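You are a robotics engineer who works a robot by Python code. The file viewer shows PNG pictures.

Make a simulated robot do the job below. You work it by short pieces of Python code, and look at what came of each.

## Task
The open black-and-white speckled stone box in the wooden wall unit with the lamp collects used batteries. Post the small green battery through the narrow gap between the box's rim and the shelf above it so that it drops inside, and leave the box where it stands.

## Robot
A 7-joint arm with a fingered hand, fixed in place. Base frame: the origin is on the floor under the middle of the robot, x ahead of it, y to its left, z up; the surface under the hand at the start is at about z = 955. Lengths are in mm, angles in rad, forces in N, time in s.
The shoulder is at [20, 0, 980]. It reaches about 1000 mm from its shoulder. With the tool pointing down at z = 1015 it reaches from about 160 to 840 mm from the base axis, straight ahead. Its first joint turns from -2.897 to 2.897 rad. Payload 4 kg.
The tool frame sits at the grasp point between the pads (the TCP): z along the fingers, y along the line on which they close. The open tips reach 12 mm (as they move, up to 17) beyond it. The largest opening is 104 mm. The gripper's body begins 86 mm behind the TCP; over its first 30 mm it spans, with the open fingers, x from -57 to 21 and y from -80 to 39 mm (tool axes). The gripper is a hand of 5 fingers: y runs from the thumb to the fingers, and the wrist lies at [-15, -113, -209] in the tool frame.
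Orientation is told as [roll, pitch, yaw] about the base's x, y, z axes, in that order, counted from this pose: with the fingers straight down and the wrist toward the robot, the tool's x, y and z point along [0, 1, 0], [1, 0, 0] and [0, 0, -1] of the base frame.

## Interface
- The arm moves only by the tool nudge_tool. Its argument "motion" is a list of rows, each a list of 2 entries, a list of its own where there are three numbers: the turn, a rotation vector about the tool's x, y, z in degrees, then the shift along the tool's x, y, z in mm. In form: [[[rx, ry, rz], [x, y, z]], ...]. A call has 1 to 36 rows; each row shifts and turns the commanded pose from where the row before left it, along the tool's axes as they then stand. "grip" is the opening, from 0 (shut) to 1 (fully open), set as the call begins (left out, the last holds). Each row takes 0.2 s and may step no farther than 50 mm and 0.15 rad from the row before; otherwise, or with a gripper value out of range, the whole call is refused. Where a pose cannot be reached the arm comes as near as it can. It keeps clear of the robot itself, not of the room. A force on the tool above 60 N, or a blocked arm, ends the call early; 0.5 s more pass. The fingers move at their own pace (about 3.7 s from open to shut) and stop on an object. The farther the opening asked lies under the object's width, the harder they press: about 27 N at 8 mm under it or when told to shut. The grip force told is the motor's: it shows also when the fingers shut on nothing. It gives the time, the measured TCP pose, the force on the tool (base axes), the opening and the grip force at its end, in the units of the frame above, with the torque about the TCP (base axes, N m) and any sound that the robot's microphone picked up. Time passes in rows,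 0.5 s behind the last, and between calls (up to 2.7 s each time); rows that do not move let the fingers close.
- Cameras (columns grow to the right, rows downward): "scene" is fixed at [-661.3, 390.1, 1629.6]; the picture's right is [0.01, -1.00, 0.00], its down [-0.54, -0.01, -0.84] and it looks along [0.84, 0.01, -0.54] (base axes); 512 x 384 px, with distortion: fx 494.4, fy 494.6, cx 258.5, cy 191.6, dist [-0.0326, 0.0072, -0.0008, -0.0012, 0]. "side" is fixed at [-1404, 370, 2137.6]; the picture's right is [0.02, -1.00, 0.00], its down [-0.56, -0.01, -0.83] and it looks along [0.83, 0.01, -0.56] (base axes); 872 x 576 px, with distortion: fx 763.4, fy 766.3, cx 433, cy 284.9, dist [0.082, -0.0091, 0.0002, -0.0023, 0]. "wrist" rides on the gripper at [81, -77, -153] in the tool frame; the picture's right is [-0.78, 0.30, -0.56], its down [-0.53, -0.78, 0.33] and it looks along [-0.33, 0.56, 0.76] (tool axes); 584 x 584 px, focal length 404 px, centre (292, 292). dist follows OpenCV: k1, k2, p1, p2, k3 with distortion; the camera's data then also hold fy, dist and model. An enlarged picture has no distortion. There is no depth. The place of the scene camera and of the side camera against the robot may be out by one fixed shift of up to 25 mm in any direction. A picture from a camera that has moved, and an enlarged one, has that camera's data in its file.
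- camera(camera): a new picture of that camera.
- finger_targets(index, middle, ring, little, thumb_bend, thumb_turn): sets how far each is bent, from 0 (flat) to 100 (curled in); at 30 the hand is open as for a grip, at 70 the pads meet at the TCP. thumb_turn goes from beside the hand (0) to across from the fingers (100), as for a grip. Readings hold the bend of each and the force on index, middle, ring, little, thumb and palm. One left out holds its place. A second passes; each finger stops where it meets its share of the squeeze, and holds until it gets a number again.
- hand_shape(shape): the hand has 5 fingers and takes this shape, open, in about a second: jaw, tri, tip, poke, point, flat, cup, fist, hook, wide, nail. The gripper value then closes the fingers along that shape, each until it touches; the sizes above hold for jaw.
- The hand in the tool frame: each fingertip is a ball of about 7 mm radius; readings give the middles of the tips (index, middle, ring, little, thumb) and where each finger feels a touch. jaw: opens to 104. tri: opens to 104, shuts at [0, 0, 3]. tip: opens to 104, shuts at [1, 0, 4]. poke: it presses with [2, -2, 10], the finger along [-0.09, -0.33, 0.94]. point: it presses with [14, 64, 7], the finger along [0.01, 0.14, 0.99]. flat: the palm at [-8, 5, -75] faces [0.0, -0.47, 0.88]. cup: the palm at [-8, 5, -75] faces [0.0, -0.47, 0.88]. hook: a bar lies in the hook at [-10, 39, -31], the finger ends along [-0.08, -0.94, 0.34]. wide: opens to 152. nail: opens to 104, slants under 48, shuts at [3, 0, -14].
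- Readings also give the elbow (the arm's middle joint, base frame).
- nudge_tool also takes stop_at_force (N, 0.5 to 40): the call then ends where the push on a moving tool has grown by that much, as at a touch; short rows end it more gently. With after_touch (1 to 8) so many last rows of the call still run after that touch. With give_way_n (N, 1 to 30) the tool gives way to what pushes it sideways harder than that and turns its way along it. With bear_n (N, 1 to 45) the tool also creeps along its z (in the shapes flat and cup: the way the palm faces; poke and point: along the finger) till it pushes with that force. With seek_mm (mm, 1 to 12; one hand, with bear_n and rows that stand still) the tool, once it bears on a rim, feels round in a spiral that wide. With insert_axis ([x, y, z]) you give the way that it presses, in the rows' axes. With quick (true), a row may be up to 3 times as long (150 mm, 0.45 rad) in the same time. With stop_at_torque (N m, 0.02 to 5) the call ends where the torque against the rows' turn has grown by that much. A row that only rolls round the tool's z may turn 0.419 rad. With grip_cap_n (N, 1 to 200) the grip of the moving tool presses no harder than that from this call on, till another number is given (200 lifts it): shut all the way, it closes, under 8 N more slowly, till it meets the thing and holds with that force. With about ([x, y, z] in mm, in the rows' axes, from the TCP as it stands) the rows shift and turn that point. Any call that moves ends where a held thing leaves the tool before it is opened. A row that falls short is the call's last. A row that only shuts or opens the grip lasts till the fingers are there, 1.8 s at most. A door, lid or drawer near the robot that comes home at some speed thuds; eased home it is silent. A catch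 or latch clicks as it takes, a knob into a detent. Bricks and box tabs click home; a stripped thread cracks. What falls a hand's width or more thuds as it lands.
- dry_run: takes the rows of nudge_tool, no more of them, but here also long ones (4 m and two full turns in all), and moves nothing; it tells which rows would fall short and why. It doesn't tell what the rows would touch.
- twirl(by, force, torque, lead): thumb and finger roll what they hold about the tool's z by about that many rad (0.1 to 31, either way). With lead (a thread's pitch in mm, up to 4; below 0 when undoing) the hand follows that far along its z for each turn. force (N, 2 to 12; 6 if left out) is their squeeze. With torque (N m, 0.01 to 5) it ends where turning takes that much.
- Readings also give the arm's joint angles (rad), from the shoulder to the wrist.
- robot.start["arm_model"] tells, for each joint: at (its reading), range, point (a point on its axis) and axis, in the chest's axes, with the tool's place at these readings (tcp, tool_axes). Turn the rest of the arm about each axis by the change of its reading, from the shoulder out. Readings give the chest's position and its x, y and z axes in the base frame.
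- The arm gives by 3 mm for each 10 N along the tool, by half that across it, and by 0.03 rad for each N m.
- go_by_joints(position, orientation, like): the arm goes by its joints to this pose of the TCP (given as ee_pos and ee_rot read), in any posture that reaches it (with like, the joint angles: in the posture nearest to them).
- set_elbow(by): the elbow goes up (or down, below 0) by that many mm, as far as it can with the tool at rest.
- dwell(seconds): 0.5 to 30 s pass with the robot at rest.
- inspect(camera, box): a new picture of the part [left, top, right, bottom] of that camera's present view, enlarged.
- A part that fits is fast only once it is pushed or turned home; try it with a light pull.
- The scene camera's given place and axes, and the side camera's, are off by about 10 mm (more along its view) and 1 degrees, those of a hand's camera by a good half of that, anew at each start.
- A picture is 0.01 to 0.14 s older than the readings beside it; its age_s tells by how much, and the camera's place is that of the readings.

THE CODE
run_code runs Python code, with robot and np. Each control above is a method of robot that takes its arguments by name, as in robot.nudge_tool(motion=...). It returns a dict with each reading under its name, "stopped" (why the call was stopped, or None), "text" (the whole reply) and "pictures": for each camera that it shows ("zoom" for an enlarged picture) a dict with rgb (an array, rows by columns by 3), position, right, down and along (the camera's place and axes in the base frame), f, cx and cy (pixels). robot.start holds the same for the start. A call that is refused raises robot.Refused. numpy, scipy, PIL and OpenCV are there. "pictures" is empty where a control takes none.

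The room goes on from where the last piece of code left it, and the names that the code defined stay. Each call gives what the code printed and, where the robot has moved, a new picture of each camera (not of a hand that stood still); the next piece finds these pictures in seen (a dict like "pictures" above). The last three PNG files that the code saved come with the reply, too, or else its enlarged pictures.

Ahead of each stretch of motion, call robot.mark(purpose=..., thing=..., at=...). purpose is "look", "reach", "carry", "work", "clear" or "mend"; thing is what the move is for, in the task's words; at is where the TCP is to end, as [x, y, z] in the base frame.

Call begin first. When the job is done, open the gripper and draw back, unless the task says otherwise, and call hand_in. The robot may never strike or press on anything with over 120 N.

Request:
begin()

```text
The code runs in /workdir/runs/start0.
clock: 0.0
ee_pos: [295.6, 315.2, 1131.8]
ee_rot: [-0.001, 0.0, 0.0]
ft_force: [-1.0, 0.1, 0.4]
moment: [-0.03, 0.0, 0.0]
opening: 103.7
finger_force: 0.0
shape: jaw
bend: [30.0, 30.0, 30.0, 30.0, 30.0, 97.0]
finger forces: [0.0, 0.0, 0.0, 0.1, 0.0, 0.1]
fingertips: [[6.2, 58.3, 2.2], [-11.4, 59.2, 4.5], [-27.8, 59.6, 0.3], [-43.4, 57.1, -18.8], [-0.6, -59.4, 2.0]]
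joint angles: [-0.913, -0.103, 0.148, 1.719, -0.574, 1.232, 1.175]
elbow: [-4.0, -29.7, 1359.8]
chest position: [0.9, -0.2, 979.9]
chest axes: [[1.0, -0.0002, 0.0], [0.0002, 1.0, 0.0], [0.0, 0.0, 1.0]]
at 0 s; pictures: scene, wrist, side
```

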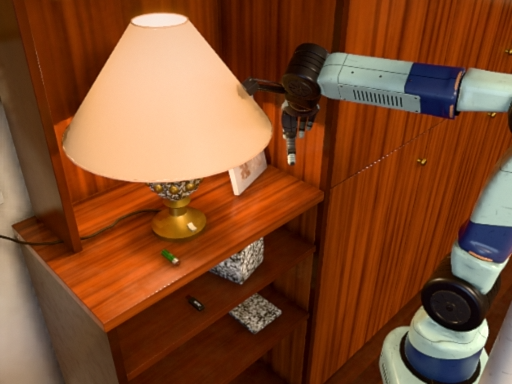

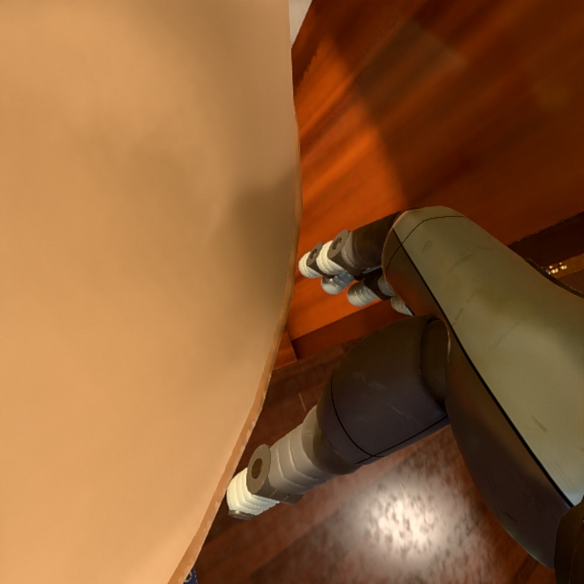

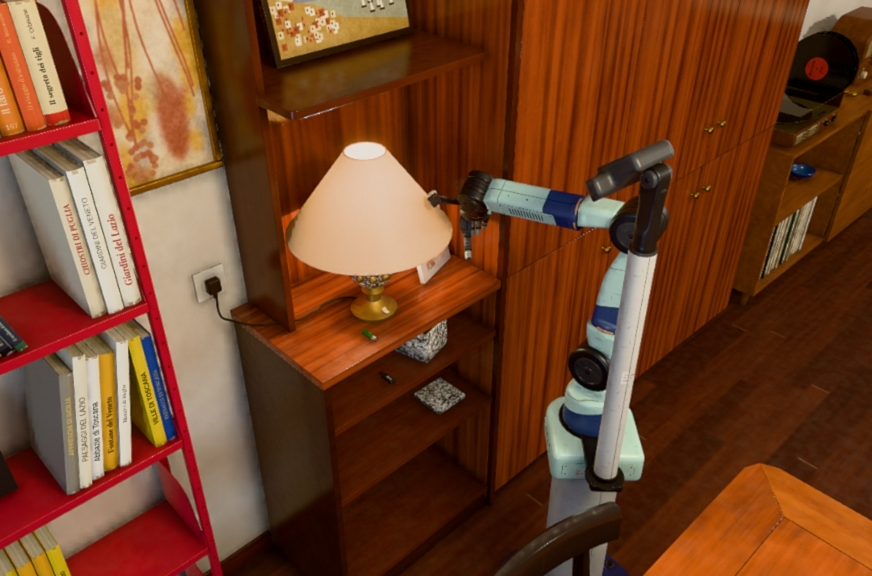

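```python
from PIL import Image
import cv2, json
print(robot.start.keys())
print(robot.start['arm_model'])
for k,p in robot.start['pictures'].items():
    print(k,{a:b for a,b in p.items() if a!='rgb'})
z1=robot.inspect(camera='scene',box=[130,200,330,350])
z2=robot.inspect(camera='side',box=[330,280,510,420])
for z in (z1,z2):
    p=z['pictures']['zoom'];print(p['rgb'].shape,{a:b for a,b in p.items() if a!='rgb'})
```

```text
dict_keys(['stopped', 'text', 'clock', 'ee_pos', 'ee_rot', 'ft_force', 'moment', 'opening', 'finger_force', 'shape', 'bend', 'finger forces', 'fingertips', 'joint angles', 'elbow', 'chest position', 'chest axes', 'pictures', 'arm_model'])
{'at': [-0.91211, -0.10297, 0.14765, 1.71897, -0.57439, 1.23273, 1.17548], 'range': [[-2.86234, 2.86234], [-1.46608, 2.05949], [-2.56563, 2.56563], [0.03491, 2.6529], [-2.86234, 2.86234], [-2.00713, 2.00713], [-3.00197, 3.00197]], 'point': [[20.0, 0.0, -190.0], [20.0, 0.0, 0.0], [12.8, -9.3, 113.4], [-3.9, -30.9, 378.0], [55.7, 75.0, 372.4], [182.2, 300.0, 360.4], [224.4, 300.0, 304.5]], 'axis': [[0.0, 0.0, -1.0], [-0.7908, 0.6121, 0.0], [-0.0629, -0.0812, 0.9947], [-0.8718, 0.4897, -0.0151], [0.4898, 0.8706, -0.0463], [-0.737, 0.3851, -0.5554], [0.6018, -0.0001, -0.7987]], 'slides': [False, False, False, False, False, False, False], 'tcp': [295.7, 314.9, 151.2], 'tool_axes': [[0.0, 1.0, -0.0001], [1.0, 0.0, -0.0001], [-0.0001, -0.0001, -1.0]]}
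scene {'position': array([-661.3,  390.1, 1629.6]), 'right': array([ 0.0092, -1.    ,  0.    ]), 'down': array([-0.542 , -0.005 , -0.8404]), 'along': array([ 0.8403,  0.0078, -0.542 ]), 'f': 494.4, 'cx': 258.5, 'cy': 191.6, 'fy': 494.6, 'dist': array([-0.0326,  0.0072, -0.0008, -0.0012,  0.    ]), 'model': 'radial', 'age_s': 0.098}
wrist {'position': array([ 217.8,  395.8, 1282.8]), 'right': array([ 0.2961, -0.7763,  0.5564]), 'down': array([-0.7779, -0.534 , -0.331 ]), 'along': array([ 0.5542, -0.3348, -0.762 ]), 'f': 404.5, 'cx': 292.0, 'cy': 292.0, 'age_s': 0.096}
side {'position': array([-1404. ,   370. ,  2137.6]), 'right': array([ 0.0164, -0.9999,  0.    ]), 'down': array([-0.5568, -0.0091, -0.8306]), 'along': array([ 0.8305,  0.0136, -0.5569]), 'f': 763.4, 'cx': 433.0, 'cy': 284.9, 'fy': 766.3, 'dist': array([ 0.082 , -0.0091,  0.0002, -0.0023,  0.    ]), 'model': 'radial', 'age_s': 0.071}
(384, 512, 3) {'position': array([-661.3,  390.1, 1629.6]), 'right': array([ 0.0092, -1.    ,  0.    ]), 'down': array([-0.542 , -0.005 , -0.8404]), 'along': array([ 0.8403,  0.0078, -0.542 ]), 'f': 1259.1, 'cx': 328.6, 'cy': -21.5, 'age_s': 0.098}
(577, 872, 3) {'position': array([-1404. ,   370. ,  2137.6]), 'right': array([ 0.0164, -0.9999,  0.    ]), 'down': array([-0.5568, -0.0091, -0.8306]), 'along': array([ 0.8305,  0.0136, -0.5569]), 'f': 3166.9, 'cx': 489.4, 'cy': 20.2, 'age_s': 0.071}
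at 0 s; pictures: 002_zoom.png, 003_zoom.png
```

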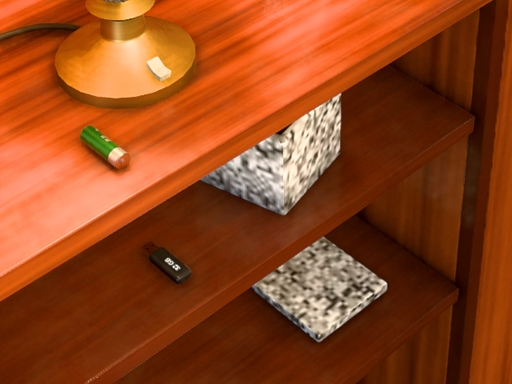

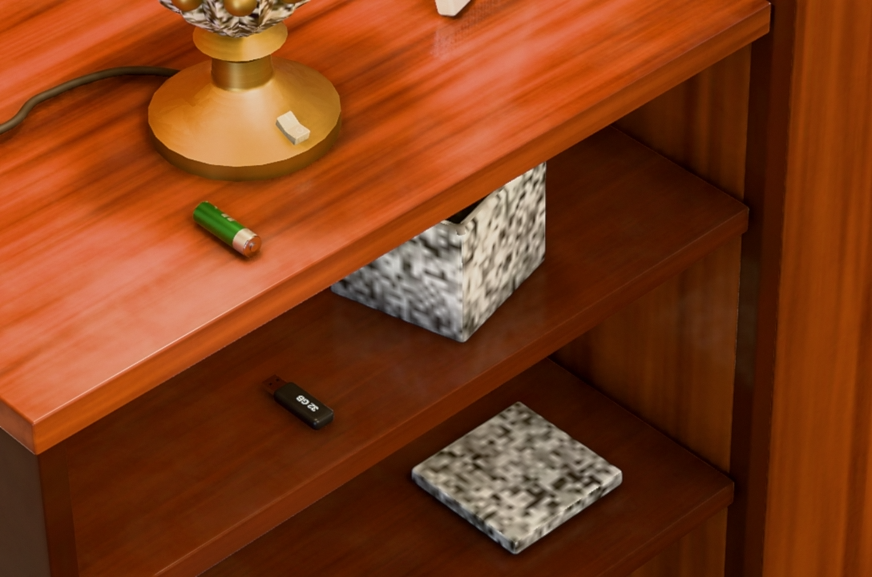

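```python
P={}
def Z(name,cam,box):
    p=robot.inspect(camera=cam,box=box)['pictures']['zoom'];P[name]=p;return p
P['z1']=z1['pictures']['zoom'];P['z2']=z2['pictures']['zoom']
for k,p in robot.start['pictures'].items(): P[k+'0']=p
Z('s_a','side',[220,220,520,440])
Z('s_box','side',[380,300,480,380])
Z('s_bat','side',[340,315,400,355])
```

```text
at 0 s; pictures: 004_zoom.png, 005_zoom.png, 006_zoom.png
```

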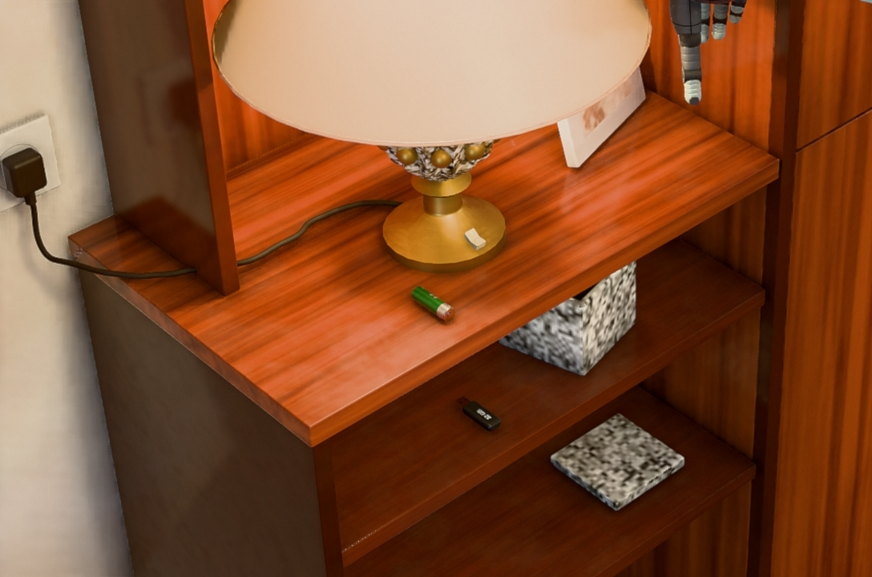

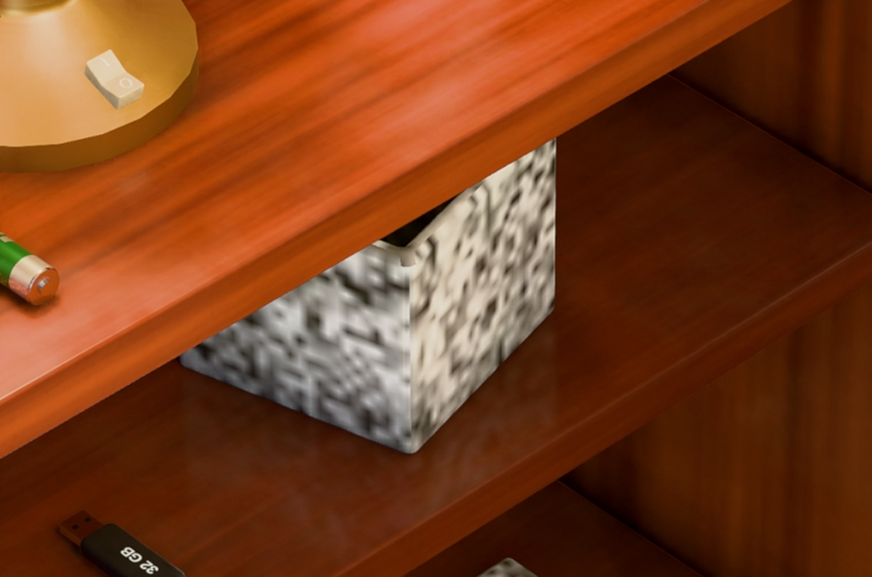

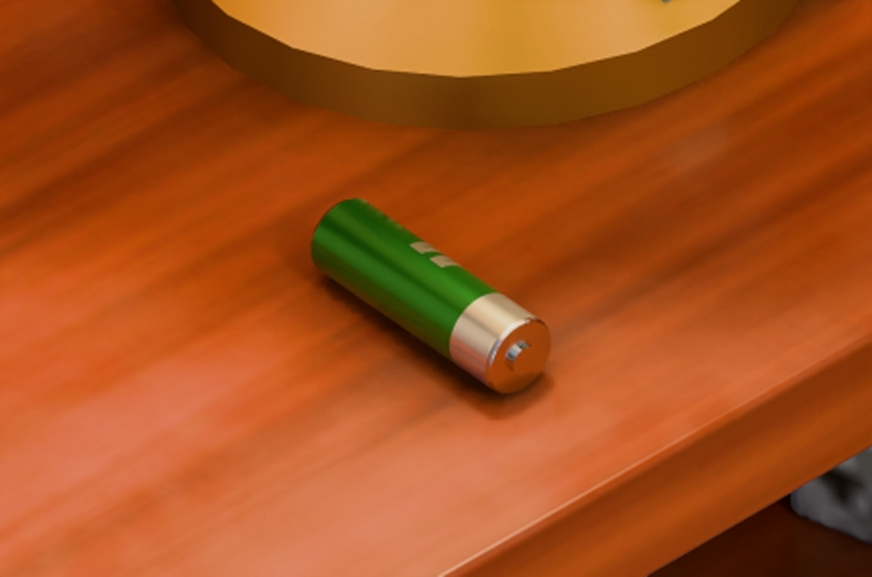

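```python
Z('c_a','scene',[0,130,340,384])
Z('c_box','scene',[195,225,285,293])
Z('c_bat','scene',[130,225,215,289])
```

```text
at 0 s; pictures: 007_zoom.png, 008_zoom.png, 009_zoom.png
```

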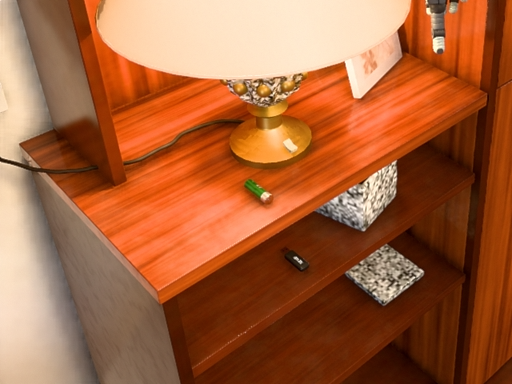

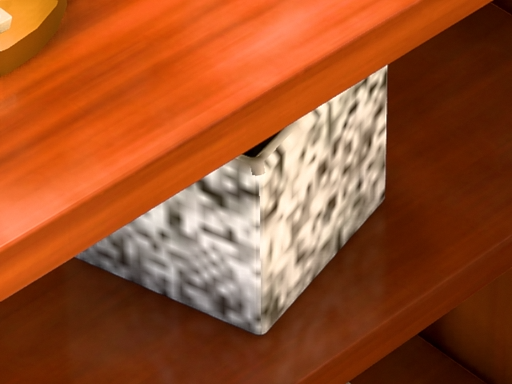

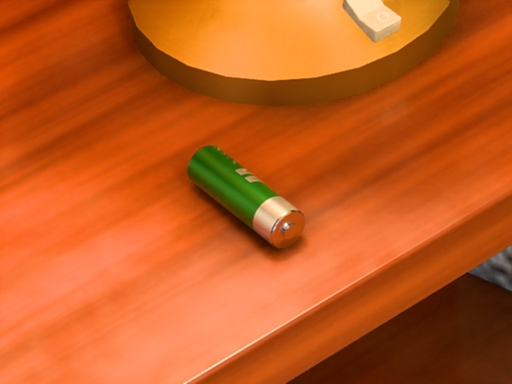

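```python
np.set_printoptions(precision=1,suppress=True)
def ray(p,u,v):
    if isinstance(p,str): p=P[p]
    x=(u-p['cx'])/p['f'];y=(v-p['cy'])/p.get('fy',p['f'])
    if 'dist' in p and p['dist'] is not None:
        K=np.array([[p['f'],0,p['cx']],[0,p.get('fy',p['f']),p['cy']],[0,0,1]])
        x,y=cv2.undistortPoints(np.array([[[u,v]]],float),K,np.array(p['dist'],float))[0,0]
    d=np.array(p['along'])+x*np.array(p['right'])+y*np.array(p['down'])
    return np.array(p['position'],float),d/np.linalg.norm(d)
def onz(p,u,v,z):
    o,d=ray(p,u,v);return o+d*(z-o[2])/d[2]
def proj(p,X):
    if isinstance(p,str): p=P[p]
    X=np.atleast_2d(X)-p['position']
    c=np.stack([X@p['right'],X@p['down'],X@p['along']],1)
    K=np.array([[p['f'],0,p['cx']],[0,p.get('fy',p['f']),p['cy']],[0,0,1]])
    return cv2.projectPoints(c,np.zeros(3),np.zeros(3),K,np.array(p.get('dist',np.zeros(5)),float))[0][:,0]
def tri(*obs):
    A=np.zeros((3,3));b=np.zeros(3);rs=[ray(*o) for o in obs]
    for o,d in rs:
        M=np.eye(3)-np.outer(d,d);A+=M;b+=M@o
    X=np.linalg.solve(A,b)
    return X,[round(float(np.linalg.norm(np.cross(X-o,d))),1) for o,d in rs]
pts={'FL':(('s_a',309,428),('c_a',158,291)),'FR':(('s_a',779,160),('c_a',487,93)),'BL':(('s_a',68,237),('c_a',19,144)),
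'BR':(('s_a',650,91),('c_a',406,53)),
'batplus':(('s_bat',518,354),('c_bat',287,228)),'boxbot':(('s_box',412,454),('c_box',261,335)),'boxtop':(('s_box',408,252),('c_box',258,163)),
'boxR':(('s_box',554,310),('c_box',385,198)),'thumb':(('s_a',693,95),('c_a',439,47)),
'lid':(('z2',515,546),('z1',319,335))}
for k,(a,b) in pts.items():
    print(k,onz(*a,955),onz(*b,955),tri(a,b))
print(proj('s_a',[295.6-59.4,315.2-.6,1131.8-2]),proj('c_a',[295.6-59.4,315.2-.6,1131.8-2]))
```

```text
FL [-53.7 649.6 955. ] [-53.7 671.8 955. ] (array([-116.7,  639.9, 1017.3]), [6.7, 6.7])
FR [382.7 209.2 955. ] [385.8 235.1 955. ] (array([795. , 173.3, 686.8]), [4.0, 4.0])
BL [231.  930.9 955. ] [235.6 963.6 955. ] (array([ 127.2,  895. , 1033.3]), [2.6, 2.6])
BR [520.3 345.5 955. ] [520.6 370.6 955. ] (array([586.2, 357.1, 916. ]), [12.5, 12.5])
batplus [111.8 538.7 955. ] [111.5 563.7 955. ] (array([ -51. ,  524.1, 1089.3]), [6.9, 6.9])
boxbot [ 22.5 408.5 955. ] [ 50.1 431.  955. ] (array([153.4, 424.6, 851.7]), [13.2, 13.2])
boxtop [132.6 412.5 955. ] [141.9 435.8 955. ] (array([  52.3,  420.5, 1023.5]), [11.6, 11.6])
boxR [100.7 361.4 955. ] [122.5 388.3 955. ] (array([321.7, 373.9, 782.4]), [13.9, 13.9])
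thumb [512.5 297.6 955. ] [543.8 308.7 955. ] (array([ 410.5,  309.6, 1023.9]), [9.4, 9.4])
lid [-147.6  376.8  955. ] [-67.3 402.2 955. ] (array([298.3, 394.5, 537.5]), [15.3, 15.3])
[[686.3  91.1]] [[449.7  45.4]]
at 0 s; pictures: none, as the robot has not moved
```

```python
Z('c_hand','scene',[220,40,390,168])
Z('s_hand','side',[400,160,560,266])
Z('w_a','wrist',[200,180,584,564])
```

```text
at 0 s; pictures: 010_zoom.png, 011_zoom.png, 012_zoom.png
```

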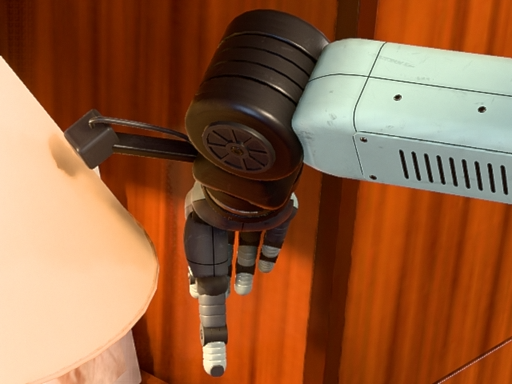

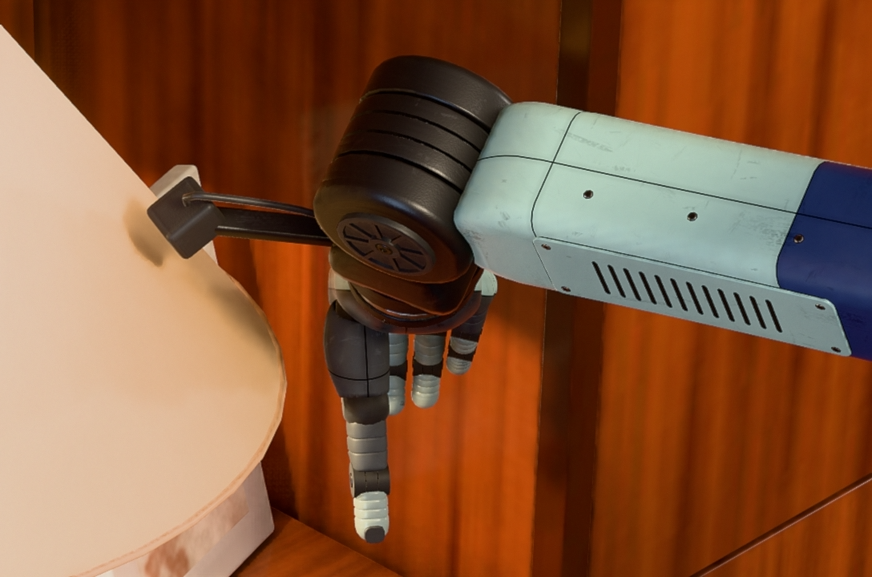

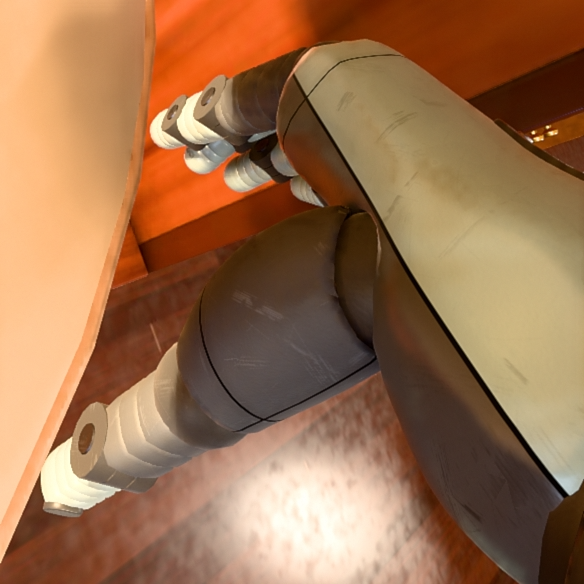

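```python
Z('c_lamp','scene',[10,0,340,248])
Z('s_lamp','side',[230,130,530,330])
Z('s_tips','side',[440,215,515,265])
```

```text
at 0 s; pictures: 013_zoom.png, 014_zoom.png, 015_zoom.png
```

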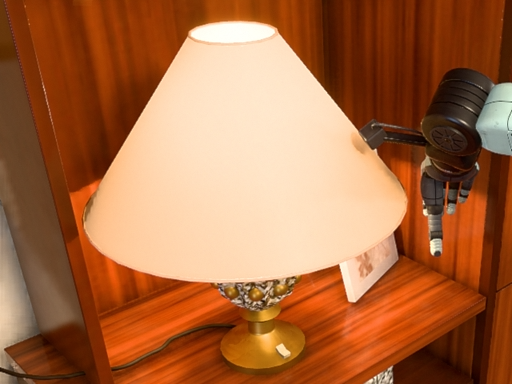

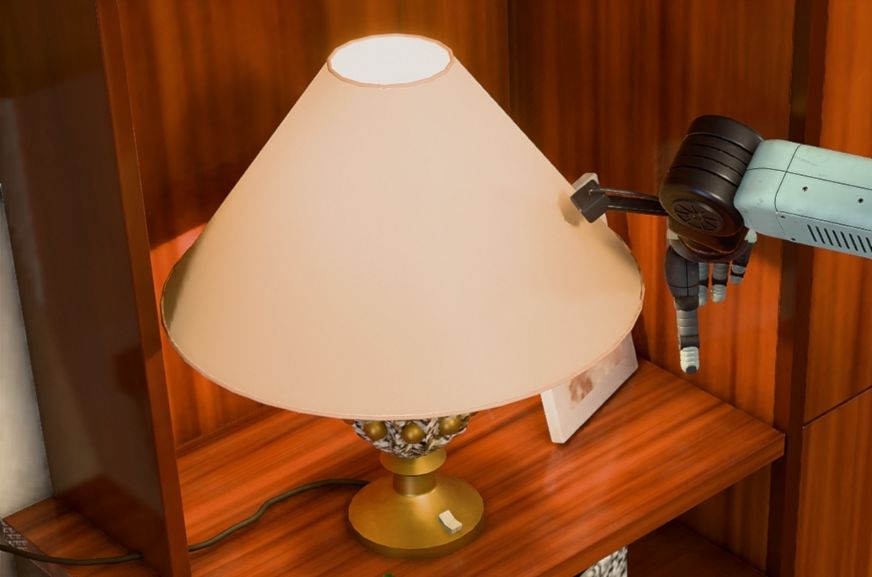

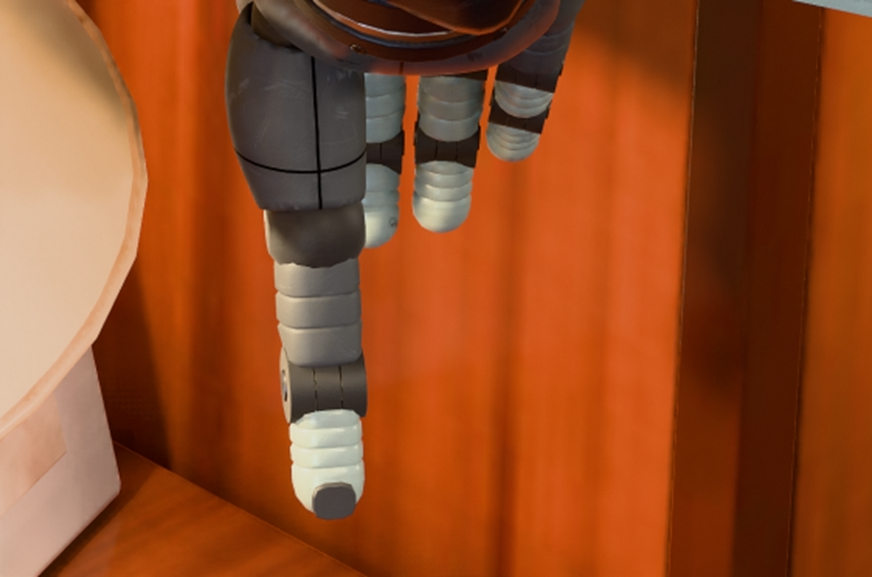

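```python
from scipy.spatial.transform import Rotation as Rot
from scipy.optimize import least_squares
R0=np.array([[0,1,0],[1,0,0],[0,0,-1.]]).T
def poseof(r):
    return np.array(r['ee_pos'],float), Rot.from_euler('xyz',r['ee_rot']).as_matrix()@R0
p0,Rs=poseof(robot.start)
tips0=p0+np.array(robot.start['fingertips'])@Rs.T
print(proj('w_a',tips0)); print(proj('s_tips',tips0)); print(proj('c_hand',tips0))
print(proj('w_a',[[383,217,955],[383,217,935],[520,355,955],[330,270,955]]))
def crops(lst,name,size=290):
    ims=[]
    for nm,cam,c,h in lst:
        W,H={'scene':(512,384),'side':(872,576),'wrist':(584,584)}[cam]
        p=Z(nm,cam,[c[0]-h*W/H,c[1]-h,c[0]+h*W/H,c[1]+h]);ims.append(p['rgb'])
    return ims
Z('s_FL','side',[290,360,400,433])
Z('s_FR','side',[420,270,540,349])
Z('w_b','wrist',[250,230,400,380])
```

```text
[[176.2 126.6]
 [209.5 154. ]
 [249.8 173.2]
 [317.6 184.5]
 [ 73.4 488.7]]
[[259.4 188.7]
 [336.2 196. ]
 [408.5 179.7]
 [480.2 112.4]
 [299.1 458.4]]
[[218.5 284. ]
 [241.4 286.3]
 [263.2 281.2]
 [285.6 259.8]
 [236.7 359.3]]
[[148.1 286. ]
 [131.3 291.6]
 [ 52.5  20.7]
 [ 50.4 323.9]]
at 0 s; pictures: 016_zoom.png, 017_zoom.png, 018_zoom.png
```

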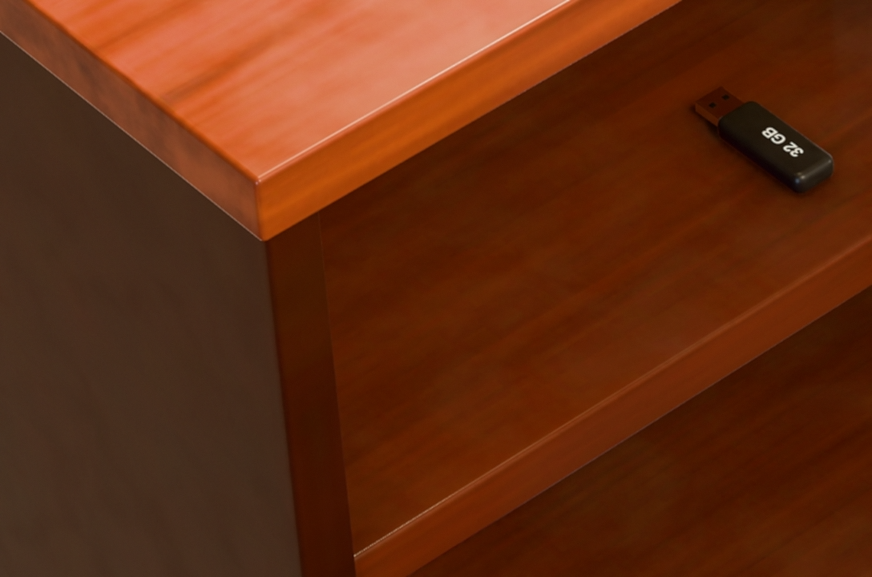

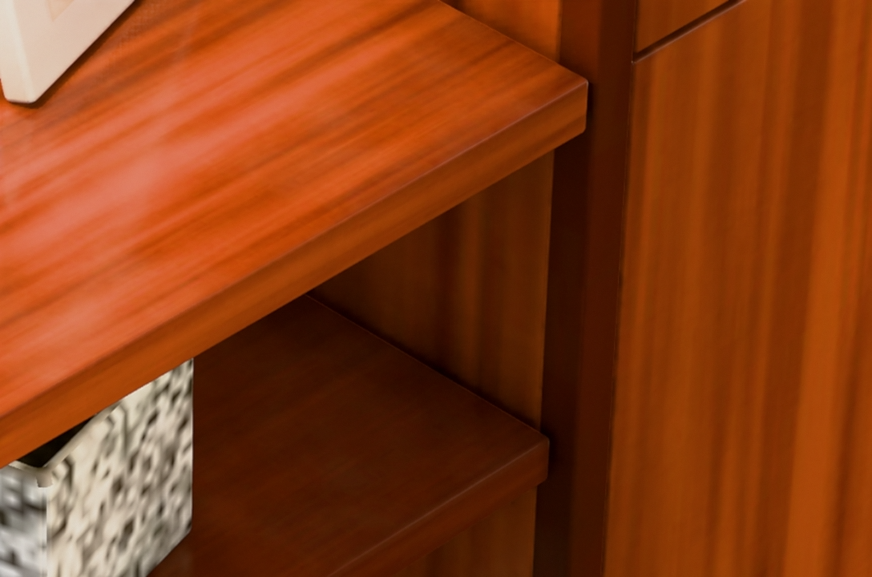

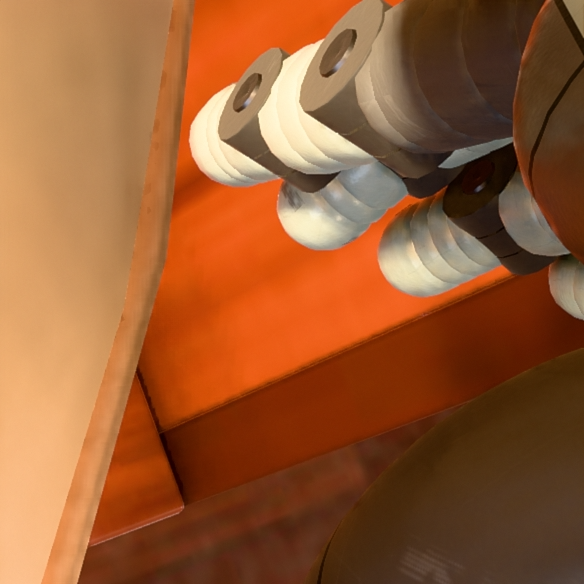

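```python
def camof(nm):
    if nm in('z1','scene0') or nm.startswith('c_'): return 0
    if nm in('z2','side0') or nm.startswith('s_'): return 1
    return 2
def corr(nm,x):
    p=dict(P[nm]);i=camof(nm);c=x[6*i:6*i+6]
    A=np.stack([p['right'],p['down'],p['along']],1)
    A2=A@Rot.from_rotvec(c[3:]).as_matrix()
    p['position']=p['position']+A@c[:3]+(x[18:21] if i<2 else 0)
    p['right'],p['down'],p['along']=A2.T
    return p
names=dict(x0=-54,y0=657,z0=955,th=np.radians(-45),W=620,D=400,t=22,zs=800,ns=20,zs2=580,
 bu=330,bn=50,ba=0.2,bw=100,bd=100,bh=90,lx=215,ly=545,lr=58,sr=190,sz=1180,tr=45,tz=1380,
 px=105,py=545,ba2=0.5,bl=50,br=7.2)
keys=list(names)
def UN(q,u,n,z):
    return np.array([q['x0']+u*np.cos(q['th'])-n*np.sin(q['th']),q['y0']+u*np.sin(q['th'])+n*np.cos(q['th']),z])
def BX(q,a,b,h):
    return UN(q,q['bu']+a*np.cos(q['ba'])-b*np.sin(q['ba']),q['bn']+a*np.sin(q['ba'])+b*np.cos(q['ba']),q['zs']+h)
extra=[]
def resid(x,verbose=False):
    q=dict(zip(keys,x[21:]));r=[];C={}
    def cam(nm):
        if nm not in C: C[nm]=corr(nm,x)
        return C[nm]
    def pt(X,nm,u,v,s=0.7):
        p=cam(nm);d=(X-p['position'])@p['along'];e=(proj(p,X)[0]-[u,v])*d/p['f']
        if verbose: print(nm,u,v,e)
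        r.extend(e/s)
    def ln(X,Y,nm,u,v,s=0.7):
        o,d=ray(cam(nm),u,v);m=np.cross(d,Y-X);e=(X-o)@m/np.linalg.norm(m)
        if verbose: print('line',nm,u,v,round(e,1))
        r.append(e/s)
    def circ(cx,cy,z,R,nm,u,v,s=2):
        X=onz(cam(nm),u,v,z);e=np.hypot(X[0]-cx,X[1]-cy)-R
        if verbose: print('circ',nm,u,v,round(e,1))
        r.append(e/s)
    z0,W,t=q['z0'],q['W'],q['t']
    pt(UN(q,0,0,z0),'s_FL',258,181);pt(UN(q,0,0,z0-t),'s_FL',263,241)
    pt(UN(q,0,0,z0),'c_a',158,291,1.2);pt(UN(q,0,0,z0-t),'c_a',161,305,1.2)
    pt(UN(q,W,0,z0),'s_FR',588,81);pt(UN(q,W,0,z0-t),'s_FR',586,131)
    pt(UN(q,W,0,z0),'c_a',487,93,1.5);pt(UN(q,W,0,z0-t),'c_a',485.5,105,1.5)
    pt(UN(q,W,0,z0),'w_b',184,509);ln(UN(q,0,0,z0),UN(q,W,0,z0),'w_b',92,544)
    ln(UN(q,W,0,z0),UN(q,W,100,z0),'w_b',138,375)
    pt(UN(q,0,q['D'],z0),'s_a',68,237,1.5);pt(UN(q,0,q['D'],z0),'c_a',19,144,2)
    for nm,u,v in [('s_bat',443,574),('s_bat',640,461),('c_bat',186,382),('c_bat',370,274)]: ln(UN(q,0,0,z0),UN(q,W,0,z0),nm,u,v)
    for nm,u,v in [('s_box',181,356),('s_box',555,138),('c_box',78,256),('c_box',387,65)]: ln(UN(q,0,0,z0-t),UN(q,W,0,z0-t),nm,u,v)
    pt(UN(q,W,q['ns'],q['zs']),'s_FR',549,438);pt(UN(q,W,q['ns'],q['zs']),'z1',474,118,1)
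    ln(UN(q,0,q['ns'],q['zs']),UN(q,W,q['ns'],q['zs']),'s_FL',356,555);ln(UN(q,0,q['ns'],q['zs']),UN(q,W,q['ns'],q['zs']),'z1',90,381,1)
    ln(UN(q,W,0,q['zs']),UN(q,W,100,q['zs']),'s_FR',307,294);ln(UN(q,W,0,q['zs']),UN(q,W,100,q['zs']),'z1',391,64,1)
    ln(UN(q,W,0,z0),UN(q,W,100,z0),'s_FR',441,0)
    pt(UN(q,W,q['ns'],q['zs2']),'z2',734,483,1);pt(UN(q,W,q['ns'],q['zs2']),'z1',458,289,1.3)
    pt(BX(q,0,0,0),'s_box',412,456);pt(BX(q,0,0,0),'c_box',261,337)
    pt(BX(q,q['bw'],0,0),'s_box',555,310);pt(BX(q,q['bw'],0,0),'c_box',386,198)
    pt(BX(q,0,q['bd'],0),'s_box',180,364);pt(BX(q,0,0,q['bh']),'s_box',408,256,1);pt(BX(q,0,0,q['bh']),'c_box',258,166,1)
    ln(BX(q,0,0,0),BX(q,0,50,0),'c_box',80,260)
    for i,uv in [(4,(327,483)),(2,(441,205)),(3,(513,138))]: pt(tips0[i],'s_tips',*uv,1.5)
    for i,uv in [(4,(214,362)),(2,(243,285)),(3,(266,264))]: pt(tips0[i],'c_hand',*uv,1.5)
    for i,uv in [(0,(237,138)),(1,(321,206)),(2,(423,252))]: pt(tips0[i],'w_b',*uv,1.5)
    pt(tips0[4],'w_a',68,484,2)
    for u,v in [(161,310),(190,366),(280,407),(400,420),(520,401),(600,359),(645,285)]: circ(q['lx'],q['ly'],q['sz'],q['sr'],'s_lamp',u,v)
    for u,v in [(83,222),(110,259),(170,279),(240,283),(330,267),(390,236),(408,200)]: circ(q['lx'],q['ly'],q['sz'],q['sr'],'c_lamp',u,v)
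    for u,v in [(301,200),(294,290),(262,410),(188,580)]: circ(q['lx'],q['ly'],q['sz'],q['sr'],'wrist0',u,v)
    for u,v in [(326,62),(454,58),(390,87),(390,34)]: circ(q['lx'],q['ly'],q['tz'],q['tr'],'s_lamp',u,v)
    for u,v in [(188,34),(278,31),(233,44),(233,21)]: circ(q['lx'],q['ly'],q['tz'],q['tr'],'c_lamp',u,v,4)
    for u,v in [(470,130),(300,104),(200,45),(650,103),(780,30)]: circ(q['lx'],q['ly'],z0,q['lr'],'s_bat',u,v)
    for u,v in [(280,105),(180,84),(135,42),(380,86),(450,35)]: circ(q['lx'],q['ly'],z0,q['lr'],'c_bat',u,v)
    B=np.array([q['px'],q['py'],z0+q['br']]);E=B+q['bl']*np.array([np.cos(q['ba2']),np.sin(q['ba2']),0])
    pt(B,'s_bat',518,355,.5);pt(B,'c_bat',287,229,.5);pt(E,'s_bat',342,235,.5);pt(E,'c_bat',205,164,.5)
    for f in extra: f(q,pt,ln,circ,r)
    r.append((q['br']-7.5)/.3)
    r.append((z0-955)/4)
    for i in range(3):
        k=1 if i<2 else .55
        r.extend(x[6*i:6*i+3]/(np.array([7,7,12])*k));r.extend(x[6*i+3:6*i+6]/(.012*k))
    r.extend(x[18:21]/12)
    return np.array(r)
x=np.r_[np.zeros(21),[names[k] for k in keys]]
sol=least_squares(resid,x,x_scale='jac');x=sol.x;q=dict(zip(keys,x[21:]))
sd=np.sqrt(np.diag(np.linalg.inv(sol.jac.T@sol.jac)))
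resid(x,True);print(sol.cost)
for k,s in zip(keys,sd[21:]): print(k,round(q[k],3),round(s,3))
print(np.round(x[:21],3).tolist())
```

```text
s_FL 258 181 [-0.5 -0.7]
s_FL 263 241 [0.1 0.3]
c_a 158 291 [-1.  -0.7]
c_a 161 305 [-0.6 -0.4]
s_FR 588 81 [-0.1 -0.8]
s_FR 586 131 [-0.4  0.4]
c_a 487 93 [ 0.5 -0.1]
c_a 485.5 105 [1.  0.3]
w_b 184 509 [ 0.3 -0. ]
line w_b 92 544 -0.0
line w_b 138 375 -0.2
s_a 68 237 [ 1. -1.]
c_a 19 144 [ 0.4 -0.8]
line s_bat 443 574 0.5
line s_bat 640 461 0.6
line c_bat 186 382 0.8
line c_bat 370 274 0.3
line s_box 181 356 -0.5
line s_box 555 138 0.1
line c_box 78 256 -0.4
line c_box 387 65 0.1
s_FR 549 438 [ 0.1 -0.1]
z1 474 118 [ 0.6 -2.4]
line s_FL 356 555 0.1
line z1 90 381 0.0
line s_FR 307 294 -0.2
line z1 391 64 -2.1
line s_FR 441 0 -0.1
z2 734 483 [0.3 0.2]
z1 458 289 [ 0.4 -0.4]
s_box 412 456 [-0.4  0.3]
c_box 261 337 [0.1 0.2]
s_box 555 310 [ 0.1 -0.3]
c_box 386 198 [-0.3  0.2]
s_box 180 364 [-0.1  0.2]
s_box 408 256 [0.3 0. ]
c_box 258 166 [ 0.4 -0.1]
line c_box 80 260 0.5
s_tips 327 483 [ 0.3 -0.4]
s_tips 441 205 [-0.3 -0.8]
s_tips 513 138 [-0.4 -0.9]
c_hand 214 362 [0.7 1.8]
c_hand 243 285 [-0.2  0.2]
c_hand 266 264 [-0.6  0. ]
w_b 237 138 [ 0.3 -0.2]
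w_b 321 206 [ 0.3 -0.1]
w_b 423 252 [0.3 0.3]
w_a 68 484 [-0.3  0.2]
circ s_lamp 161 310 -0.7
circ s_lamp 190 366 0.5
circ s_lamp 280 407 -1.4
circ s_lamp 400 420 -0.1
circ s_lamp 520 401 0.7
circ s_lamp 600 359 -2.5
circ s_lamp 645 285 0.3
circ c_lamp 83 222 -0.9
circ c_lamp 110 259 0.3
circ c_lamp 170 279 0.8
circ c_lamp 240 283 1.0
circ c_lamp 330 267 0.0
circ c_lamp 390 236 0.6
circ c_lamp 408 200 0.0
circ wrist0 301 200 0.0
circ wrist0 294 290 0.6
circ wrist0 262 410 0.4
circ wrist0 188 580 0.4
circ s_lamp 326 62 0.3
circ s_lamp 454 58 -0.8
circ s_lamp 390 87 0.5
circ s_lamp 390 34 -0.3
circ c_lamp 188 34 -0.5
circ c_lamp 278 31 -0.7
circ c_lamp 233 44 0.4
circ c_lamp 233 21 2.0
circ s_bat 470 130 -0.1
circ s_bat 300 104 0.7
circ s_bat 200 45 0.7
circ s_bat 650 103 0.2
circ s_bat 780 30 0.1
circ c_bat 280 105 -0.9
circ c_bat 180 84 -0.7
circ c_bat 135 42 0.2
circ c_bat 380 86 -0.4
circ c_bat 450 35 0.0
s_bat 518 355 [-0.1  0. ]
c_bat 287 229 [ 0.1 -0. ]
s_bat 342 235 [0.2 0.1]
c_bat 205 164 [-0.2 -0.1]
17.454672105884434
x0 -46.763 3.94
y0 656.039 3.192
z0 956.148 1.963
th -0.787 0.005
W 620.42 4.525
D 402.6 3.644
t 24.777 0.553
zs 776.525 3.163
ns 10.053 0.919
zs2 513.885 5.1
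bu 369.84 2.782
bn 40.422 0.997
ba 0.253 0.005
bw 107.5 1.118
bd 107.637 1.206
bh 97.312 1.266
lx 244.464 3.428
ly 560.305 2.044
lr 62.21 1.832
sr 206.028 1.73
sz 1199.09 1.832
tr 51.492 0.982
tz 1410.089 2.5
px 107.675 3.064
py 544.53 2.172
ba2 0.786 0.014
bl 47.416 0.798
br 7.498 0.299
[-0.963, -1.25, 5.294, -0.003, 0.01, -0.005, 3.034, -0.706, -3.589, -0.001, -0.008, -0.001, 1.332, -0.824, -3.384, -0.0, 0.004, -0.0, 4.735, -6.055, 3.941]
at 0 s; pictures: none, as the robot has not moved
```

```python
def axes(q): 
    return np.array([np.cos(q['th']),np.sin(q['th']),0]),np.array([-np.sin(q['th']),np.cos(q['th']),0]),np.array([0,0,1.])
U,N,UP=axes(q)
def toU(X):
    X=np.array(X,float)-[q['x0'],q['y0'],0];U,N,UP=axes(q);return np.stack([X@U,X@N,X@UP],-1)
print(toU([q['px'],q['py'],963]),toU([q['lx'],q['ly'],0]),toU(p0),toU([20,0,980]))
print('upright',toU(onz(corr('s_a',x),224,296,q['z0'])),toU(onz(corr('s_a',x),240,290,q['z0'])))
print('frame',toU(onz(corr('s_a',x),570,168,q['z0'])),toU(onz(corr('s_a',x),646,99,q['z0'])))
print('box inner corner',toU(onz(corr('s_box',x),404,247,q['zs']+q['bh'])),toU(BX(q,0,0,q['bh'])))
G=np.array([q['px'],q['py'],965])+11*N
robot.mark(purpose='reach',thing='small green battery',at=G.round().tolist())
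r=robot.hand_shape(shape='tip');print(r['text'])
Z('s_tips2','side',[430,205,520,265]);Z('w_tip2','wrist',[180,160,584,564]);Z('c_tips2','scene',[245,95,345,170])
```

```text
[188.   30.6 963. ] [273.4 138.6   0. ] [ 483.1    1.7 1131.8] [ 511.7 -416.   980. ]
upright [ 55.5 211.2 956.1] [ 72.2 208.3 956.1]
frame [448.4 142.  956.1] [603.5 184.5 956.1]
box inner corner [372.4  45.7 873.8] [369.8  40.4 873.8]
clock: 0.9
ee_pos: [295.4, 315.2, 1131.8]
ee_rot: [-0.001, 0.0, 0.0]
ft_force: [0.3, 0.6, 0.5]
moment: [0.0, 0.01, -0.02]
opening: 103.2
finger_force: 0.0
shape: tip
bend: [31.0, 90.0, 92.0, 92.0, 30.0, 97.0]
finger forces: [0.0, 0.0, 0.0, 0.1, 0.0, 0.1]
fingertips: [[0.3, 57.5, 3.5], [-9.2, -2.6, -41.2], [-25.1, -7.2, -50.2], [-35.4, -8.5, -55.9], [-0.6, -59.4, 2.0]]
joint angles: [-0.913, -0.103, 0.148, 1.719, -0.574, 1.234, 1.176]
elbow: [-4.0, -29.7, 1359.8]
chest position: [0.9, -0.2, 979.9]
chest axes: [[1.0, 0.0, 0.0], [0.0, 1.0, 0.0], [0.0, 0.0, 1.0]]
at 1 s; pictures: scene, wrist, side, 020_zoom.png, 021_zoom.png, 022_zoom.png
```

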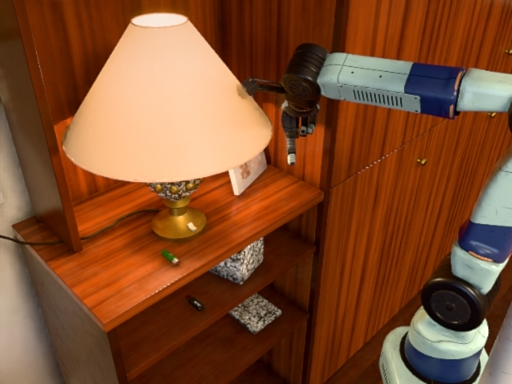

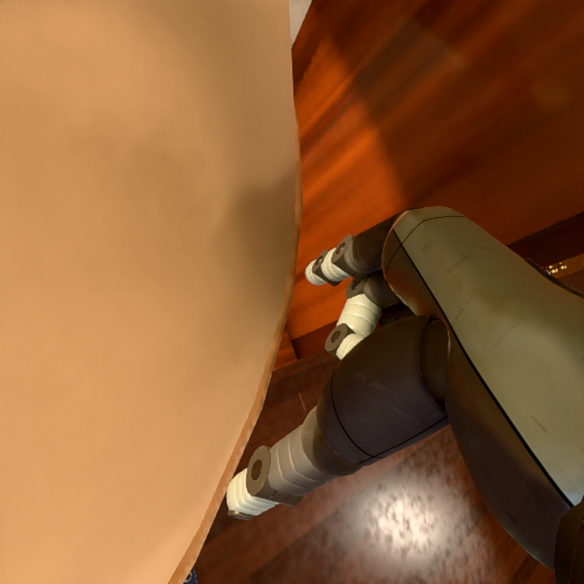

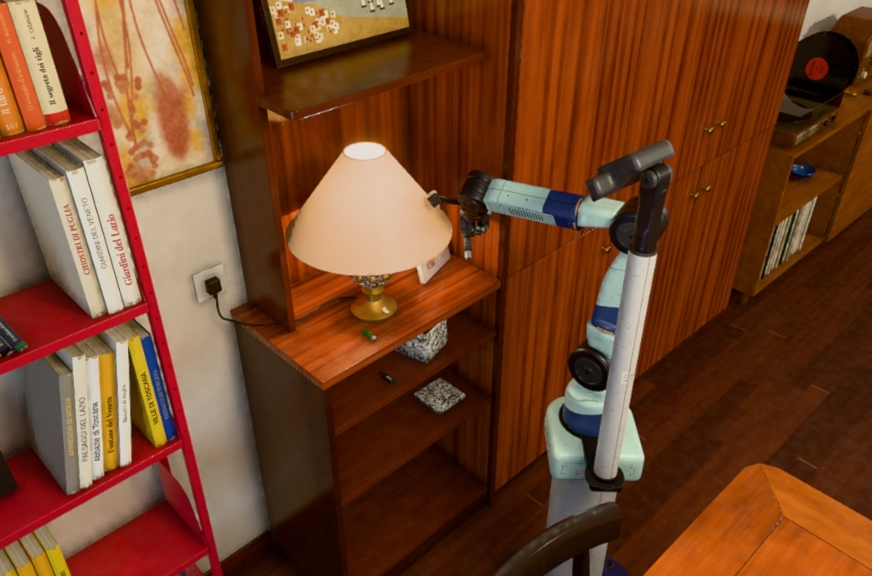

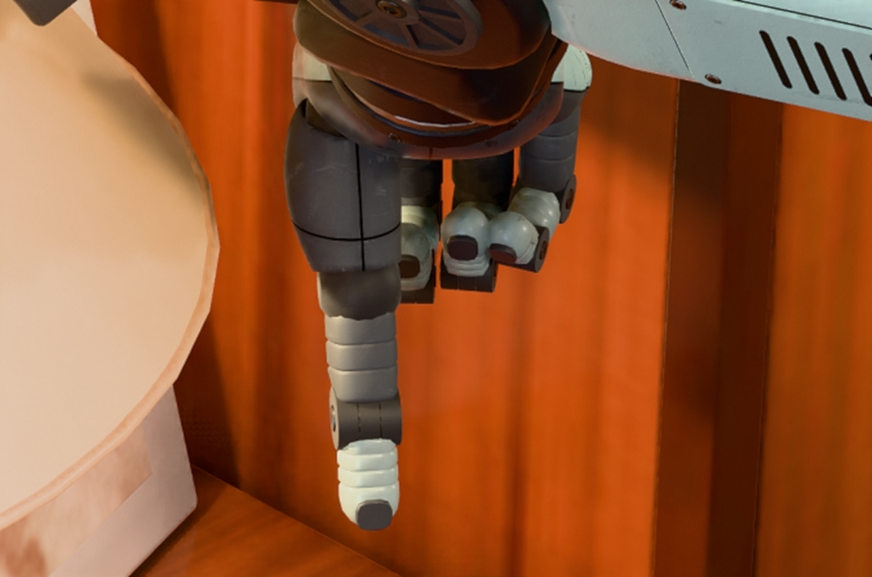

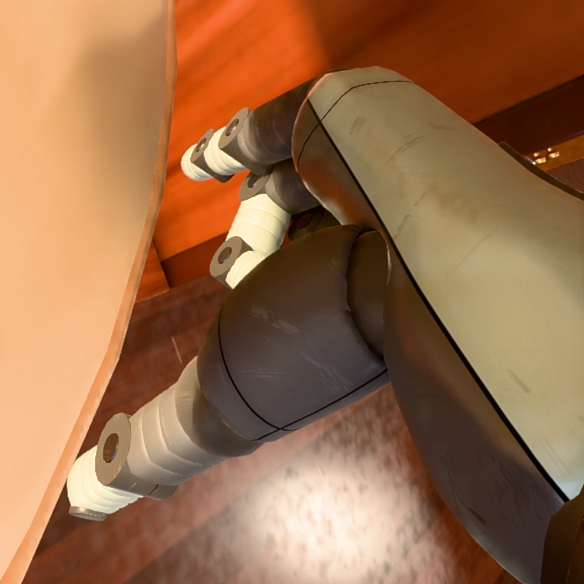

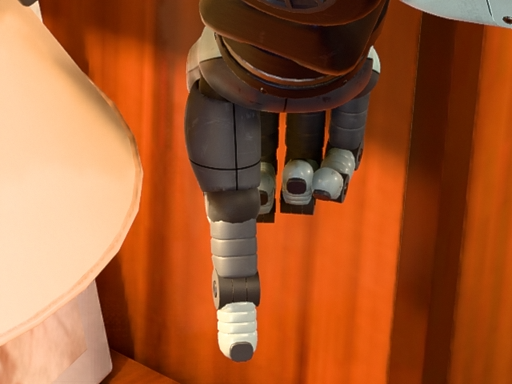

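```python
pc,Rc=poseof(r)
def ontoolx(nm,u,v,xt,pc=pc,Rc=Rc):
    o,d=ray(corr(nm,x),u,v);o=Rc.T@(o-pc);d=Rc.T@d
    return o+d*(xt-o[0])/d[0]
def ontooly(nm,u,v,yt,pc=pc,Rc=Rc):
    o,d=ray(corr(nm,x),u,v);o=Rc.T@(o-pc);d=Rc.T@d
    return o+d*(yt-o[1])/d[1]
print('mid DIP',ontoolx('w_tip2',225,258,-2),'PIP',ontoolx('w_tip2',252,181,-2.5))
print('idx DIP',ontoolx('w_tip2',201,146,9),'PIP',ontoolx('w_tip2',233,127,12))
print('thumb IP',ontoolx('w_tip2',111,446,9))
for y in (0,5,10):
    print(y,'ring low',ontooly('s_tips2',494,291,y),ontooly('c_tips2',313,214,y),'mid low',ontooly('s_tips2',433,303,y),'little',ontooly('s_tips2',541,271,y))
print('thumb base',ontooly('s_tips2',285,170,-55),ontooly('s_tips2',300,100,-55),ontooly('s_tips2',312,268,-60),ontooly('s_tips2',327,360,-62),ontooly('s_tips2',397,360,-62))
am=robot.start['arm_model']
def fk(j):
    T=np.eye(4);pts=[]
    for i in range(7):
        a=np.array(am['axis'][i]);a=a/np.linalg.norm(a);p=np.array(am['point'][i])
        pts.append(T[:3,:3]@p+T[:3,3])
        Ri=Rot.from_rotvec(a*(j[i]-am['at'][i])).as_matrix();Ti=np.eye(4);Ti[:3,:3]=Ri;Ti[:3,3]=p-Ri@p
        T=T@Ti
    c=np.array([0,0,980.])
    return T[:3,:3]@np.array(am['tcp'])+T[:3,3]+c,T[:3,:3]@np.array(am['tool_axes']).T,np.array(pts)+c
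lo,hi=np.array(am['range']).T
def ik(p,R,j0):
    def f(j):
        a,b,_=fk(j);return np.r_[a-p,300*Rot.from_matrix(b@R.T).as_rotvec(),3*(j-j0)]
    s=least_squares(f,np.clip(j0,lo+1e-3,hi-1e-3),bounds=(lo,hi));return s.x,np.linalg.norm(s.fun[:6])
def ori(phi,yaw=0,roll=0):
    U,N,UP=axes(q);f=np.radians(phi)
    R=np.stack([np.sin(f)*N+np.cos(f)*UP,U,np.cos(f)*N-np.sin(f)*UP],1)
    return Rot.from_rotvec(UP*np.radians(yaw)).as_matrix()@R@Rot.from_rotvec([0,0,np.radians(roll)]).as_matrix()
j=np.array(r['joint angles'])
for nm,p,R in [('via',UN(q,400,-90,1070),ori(70,25)),('pre',UN(q,188,0,1010),ori(40)),('grasp',UN(q,188,40,967),ori(40)),('via',UN(q,330,-60,960),ori(20)),('front',UN(q,425,-50,895),ori(0,10)),('in',UN(q,420,72,895),ori(0,10))]:
    j,e=ik(p,R,j);print(nm,np.round(j,2).tolist(),round(e,1),toU(fk(j)[2][[3,5]]).round().tolist())
```

```text
mid DIP [ -2.    7.  -27.9] PIP [ -2.5  35.8 -30.2]
idx DIP [  9.   52.5 -10.7] PIP [ 12.   46.3 -33.6]
thumb IP [  9.  -51.3 -18.3]
0 ring low [-33.7   0.  -25.9] [-33.6   0.  -25.3] mid low [-17.7   0.  -22.1] little [-46.   -0.  -32.2]
5 ring low [-34.   5. -23.] [-34.1   5.  -22.8] mid low [-17.8   5.  -19.2] little [-46.2   5.  -29.3]
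10 ring low [-34.2  10.  -20.1] [-34.7  10.  -20.3] mid low [-18.   10.  -16.3] little [-46.5  10.  -26.4]
thumb base [ 22.9 -55.  -92.9] [  19.4  -55.  -113.2] [ 15.7 -60.  -67.2] [ 11.4 -62.  -41.1] [ -6.6 -62.  -41.3]
via [-0.92, -0.31, 0.46, 2.07, -0.6, 1.21, 2.02] 0.1 [[528.0, -532.0, 1341.0], [333.0, -216.0, 1262.0]]
pre [0.44, -1.08, 1.62, 1.62, 0.08, 1.14, 2.48] 0.1 [[196.0, -529.0, 1159.0], [75.0, -170.0, 1133.0]]
grasp [0.56, -1.14, 1.7, 1.58, 0.12, 1.06, 2.5] 0.0 [[174.0, -494.0, 1137.0], [75.0, -130.0, 1090.0]]
via [0.14, -1.39, 1.53, 2.23, 0.17, 0.68, 2.71] 0.0 [[213.0, -640.0, 1049.0], [216.0, -262.0, 1018.0]]
front [0.36, -1.42, 2.09, 2.51, 1.73, -0.43, 1.74] 0.4 [[169.0, -571.0, 1037.0], [350.0, -276.0, 880.0]]
in [0.75, -1.43, 2.0, 2.25, 1.32, -0.45, 1.94] 0.1 [[136.0, -431.0, 1035.0], [344.0, -154.0, 880.0]]
at 1 s; pictures: none, as the robot has not moved
```

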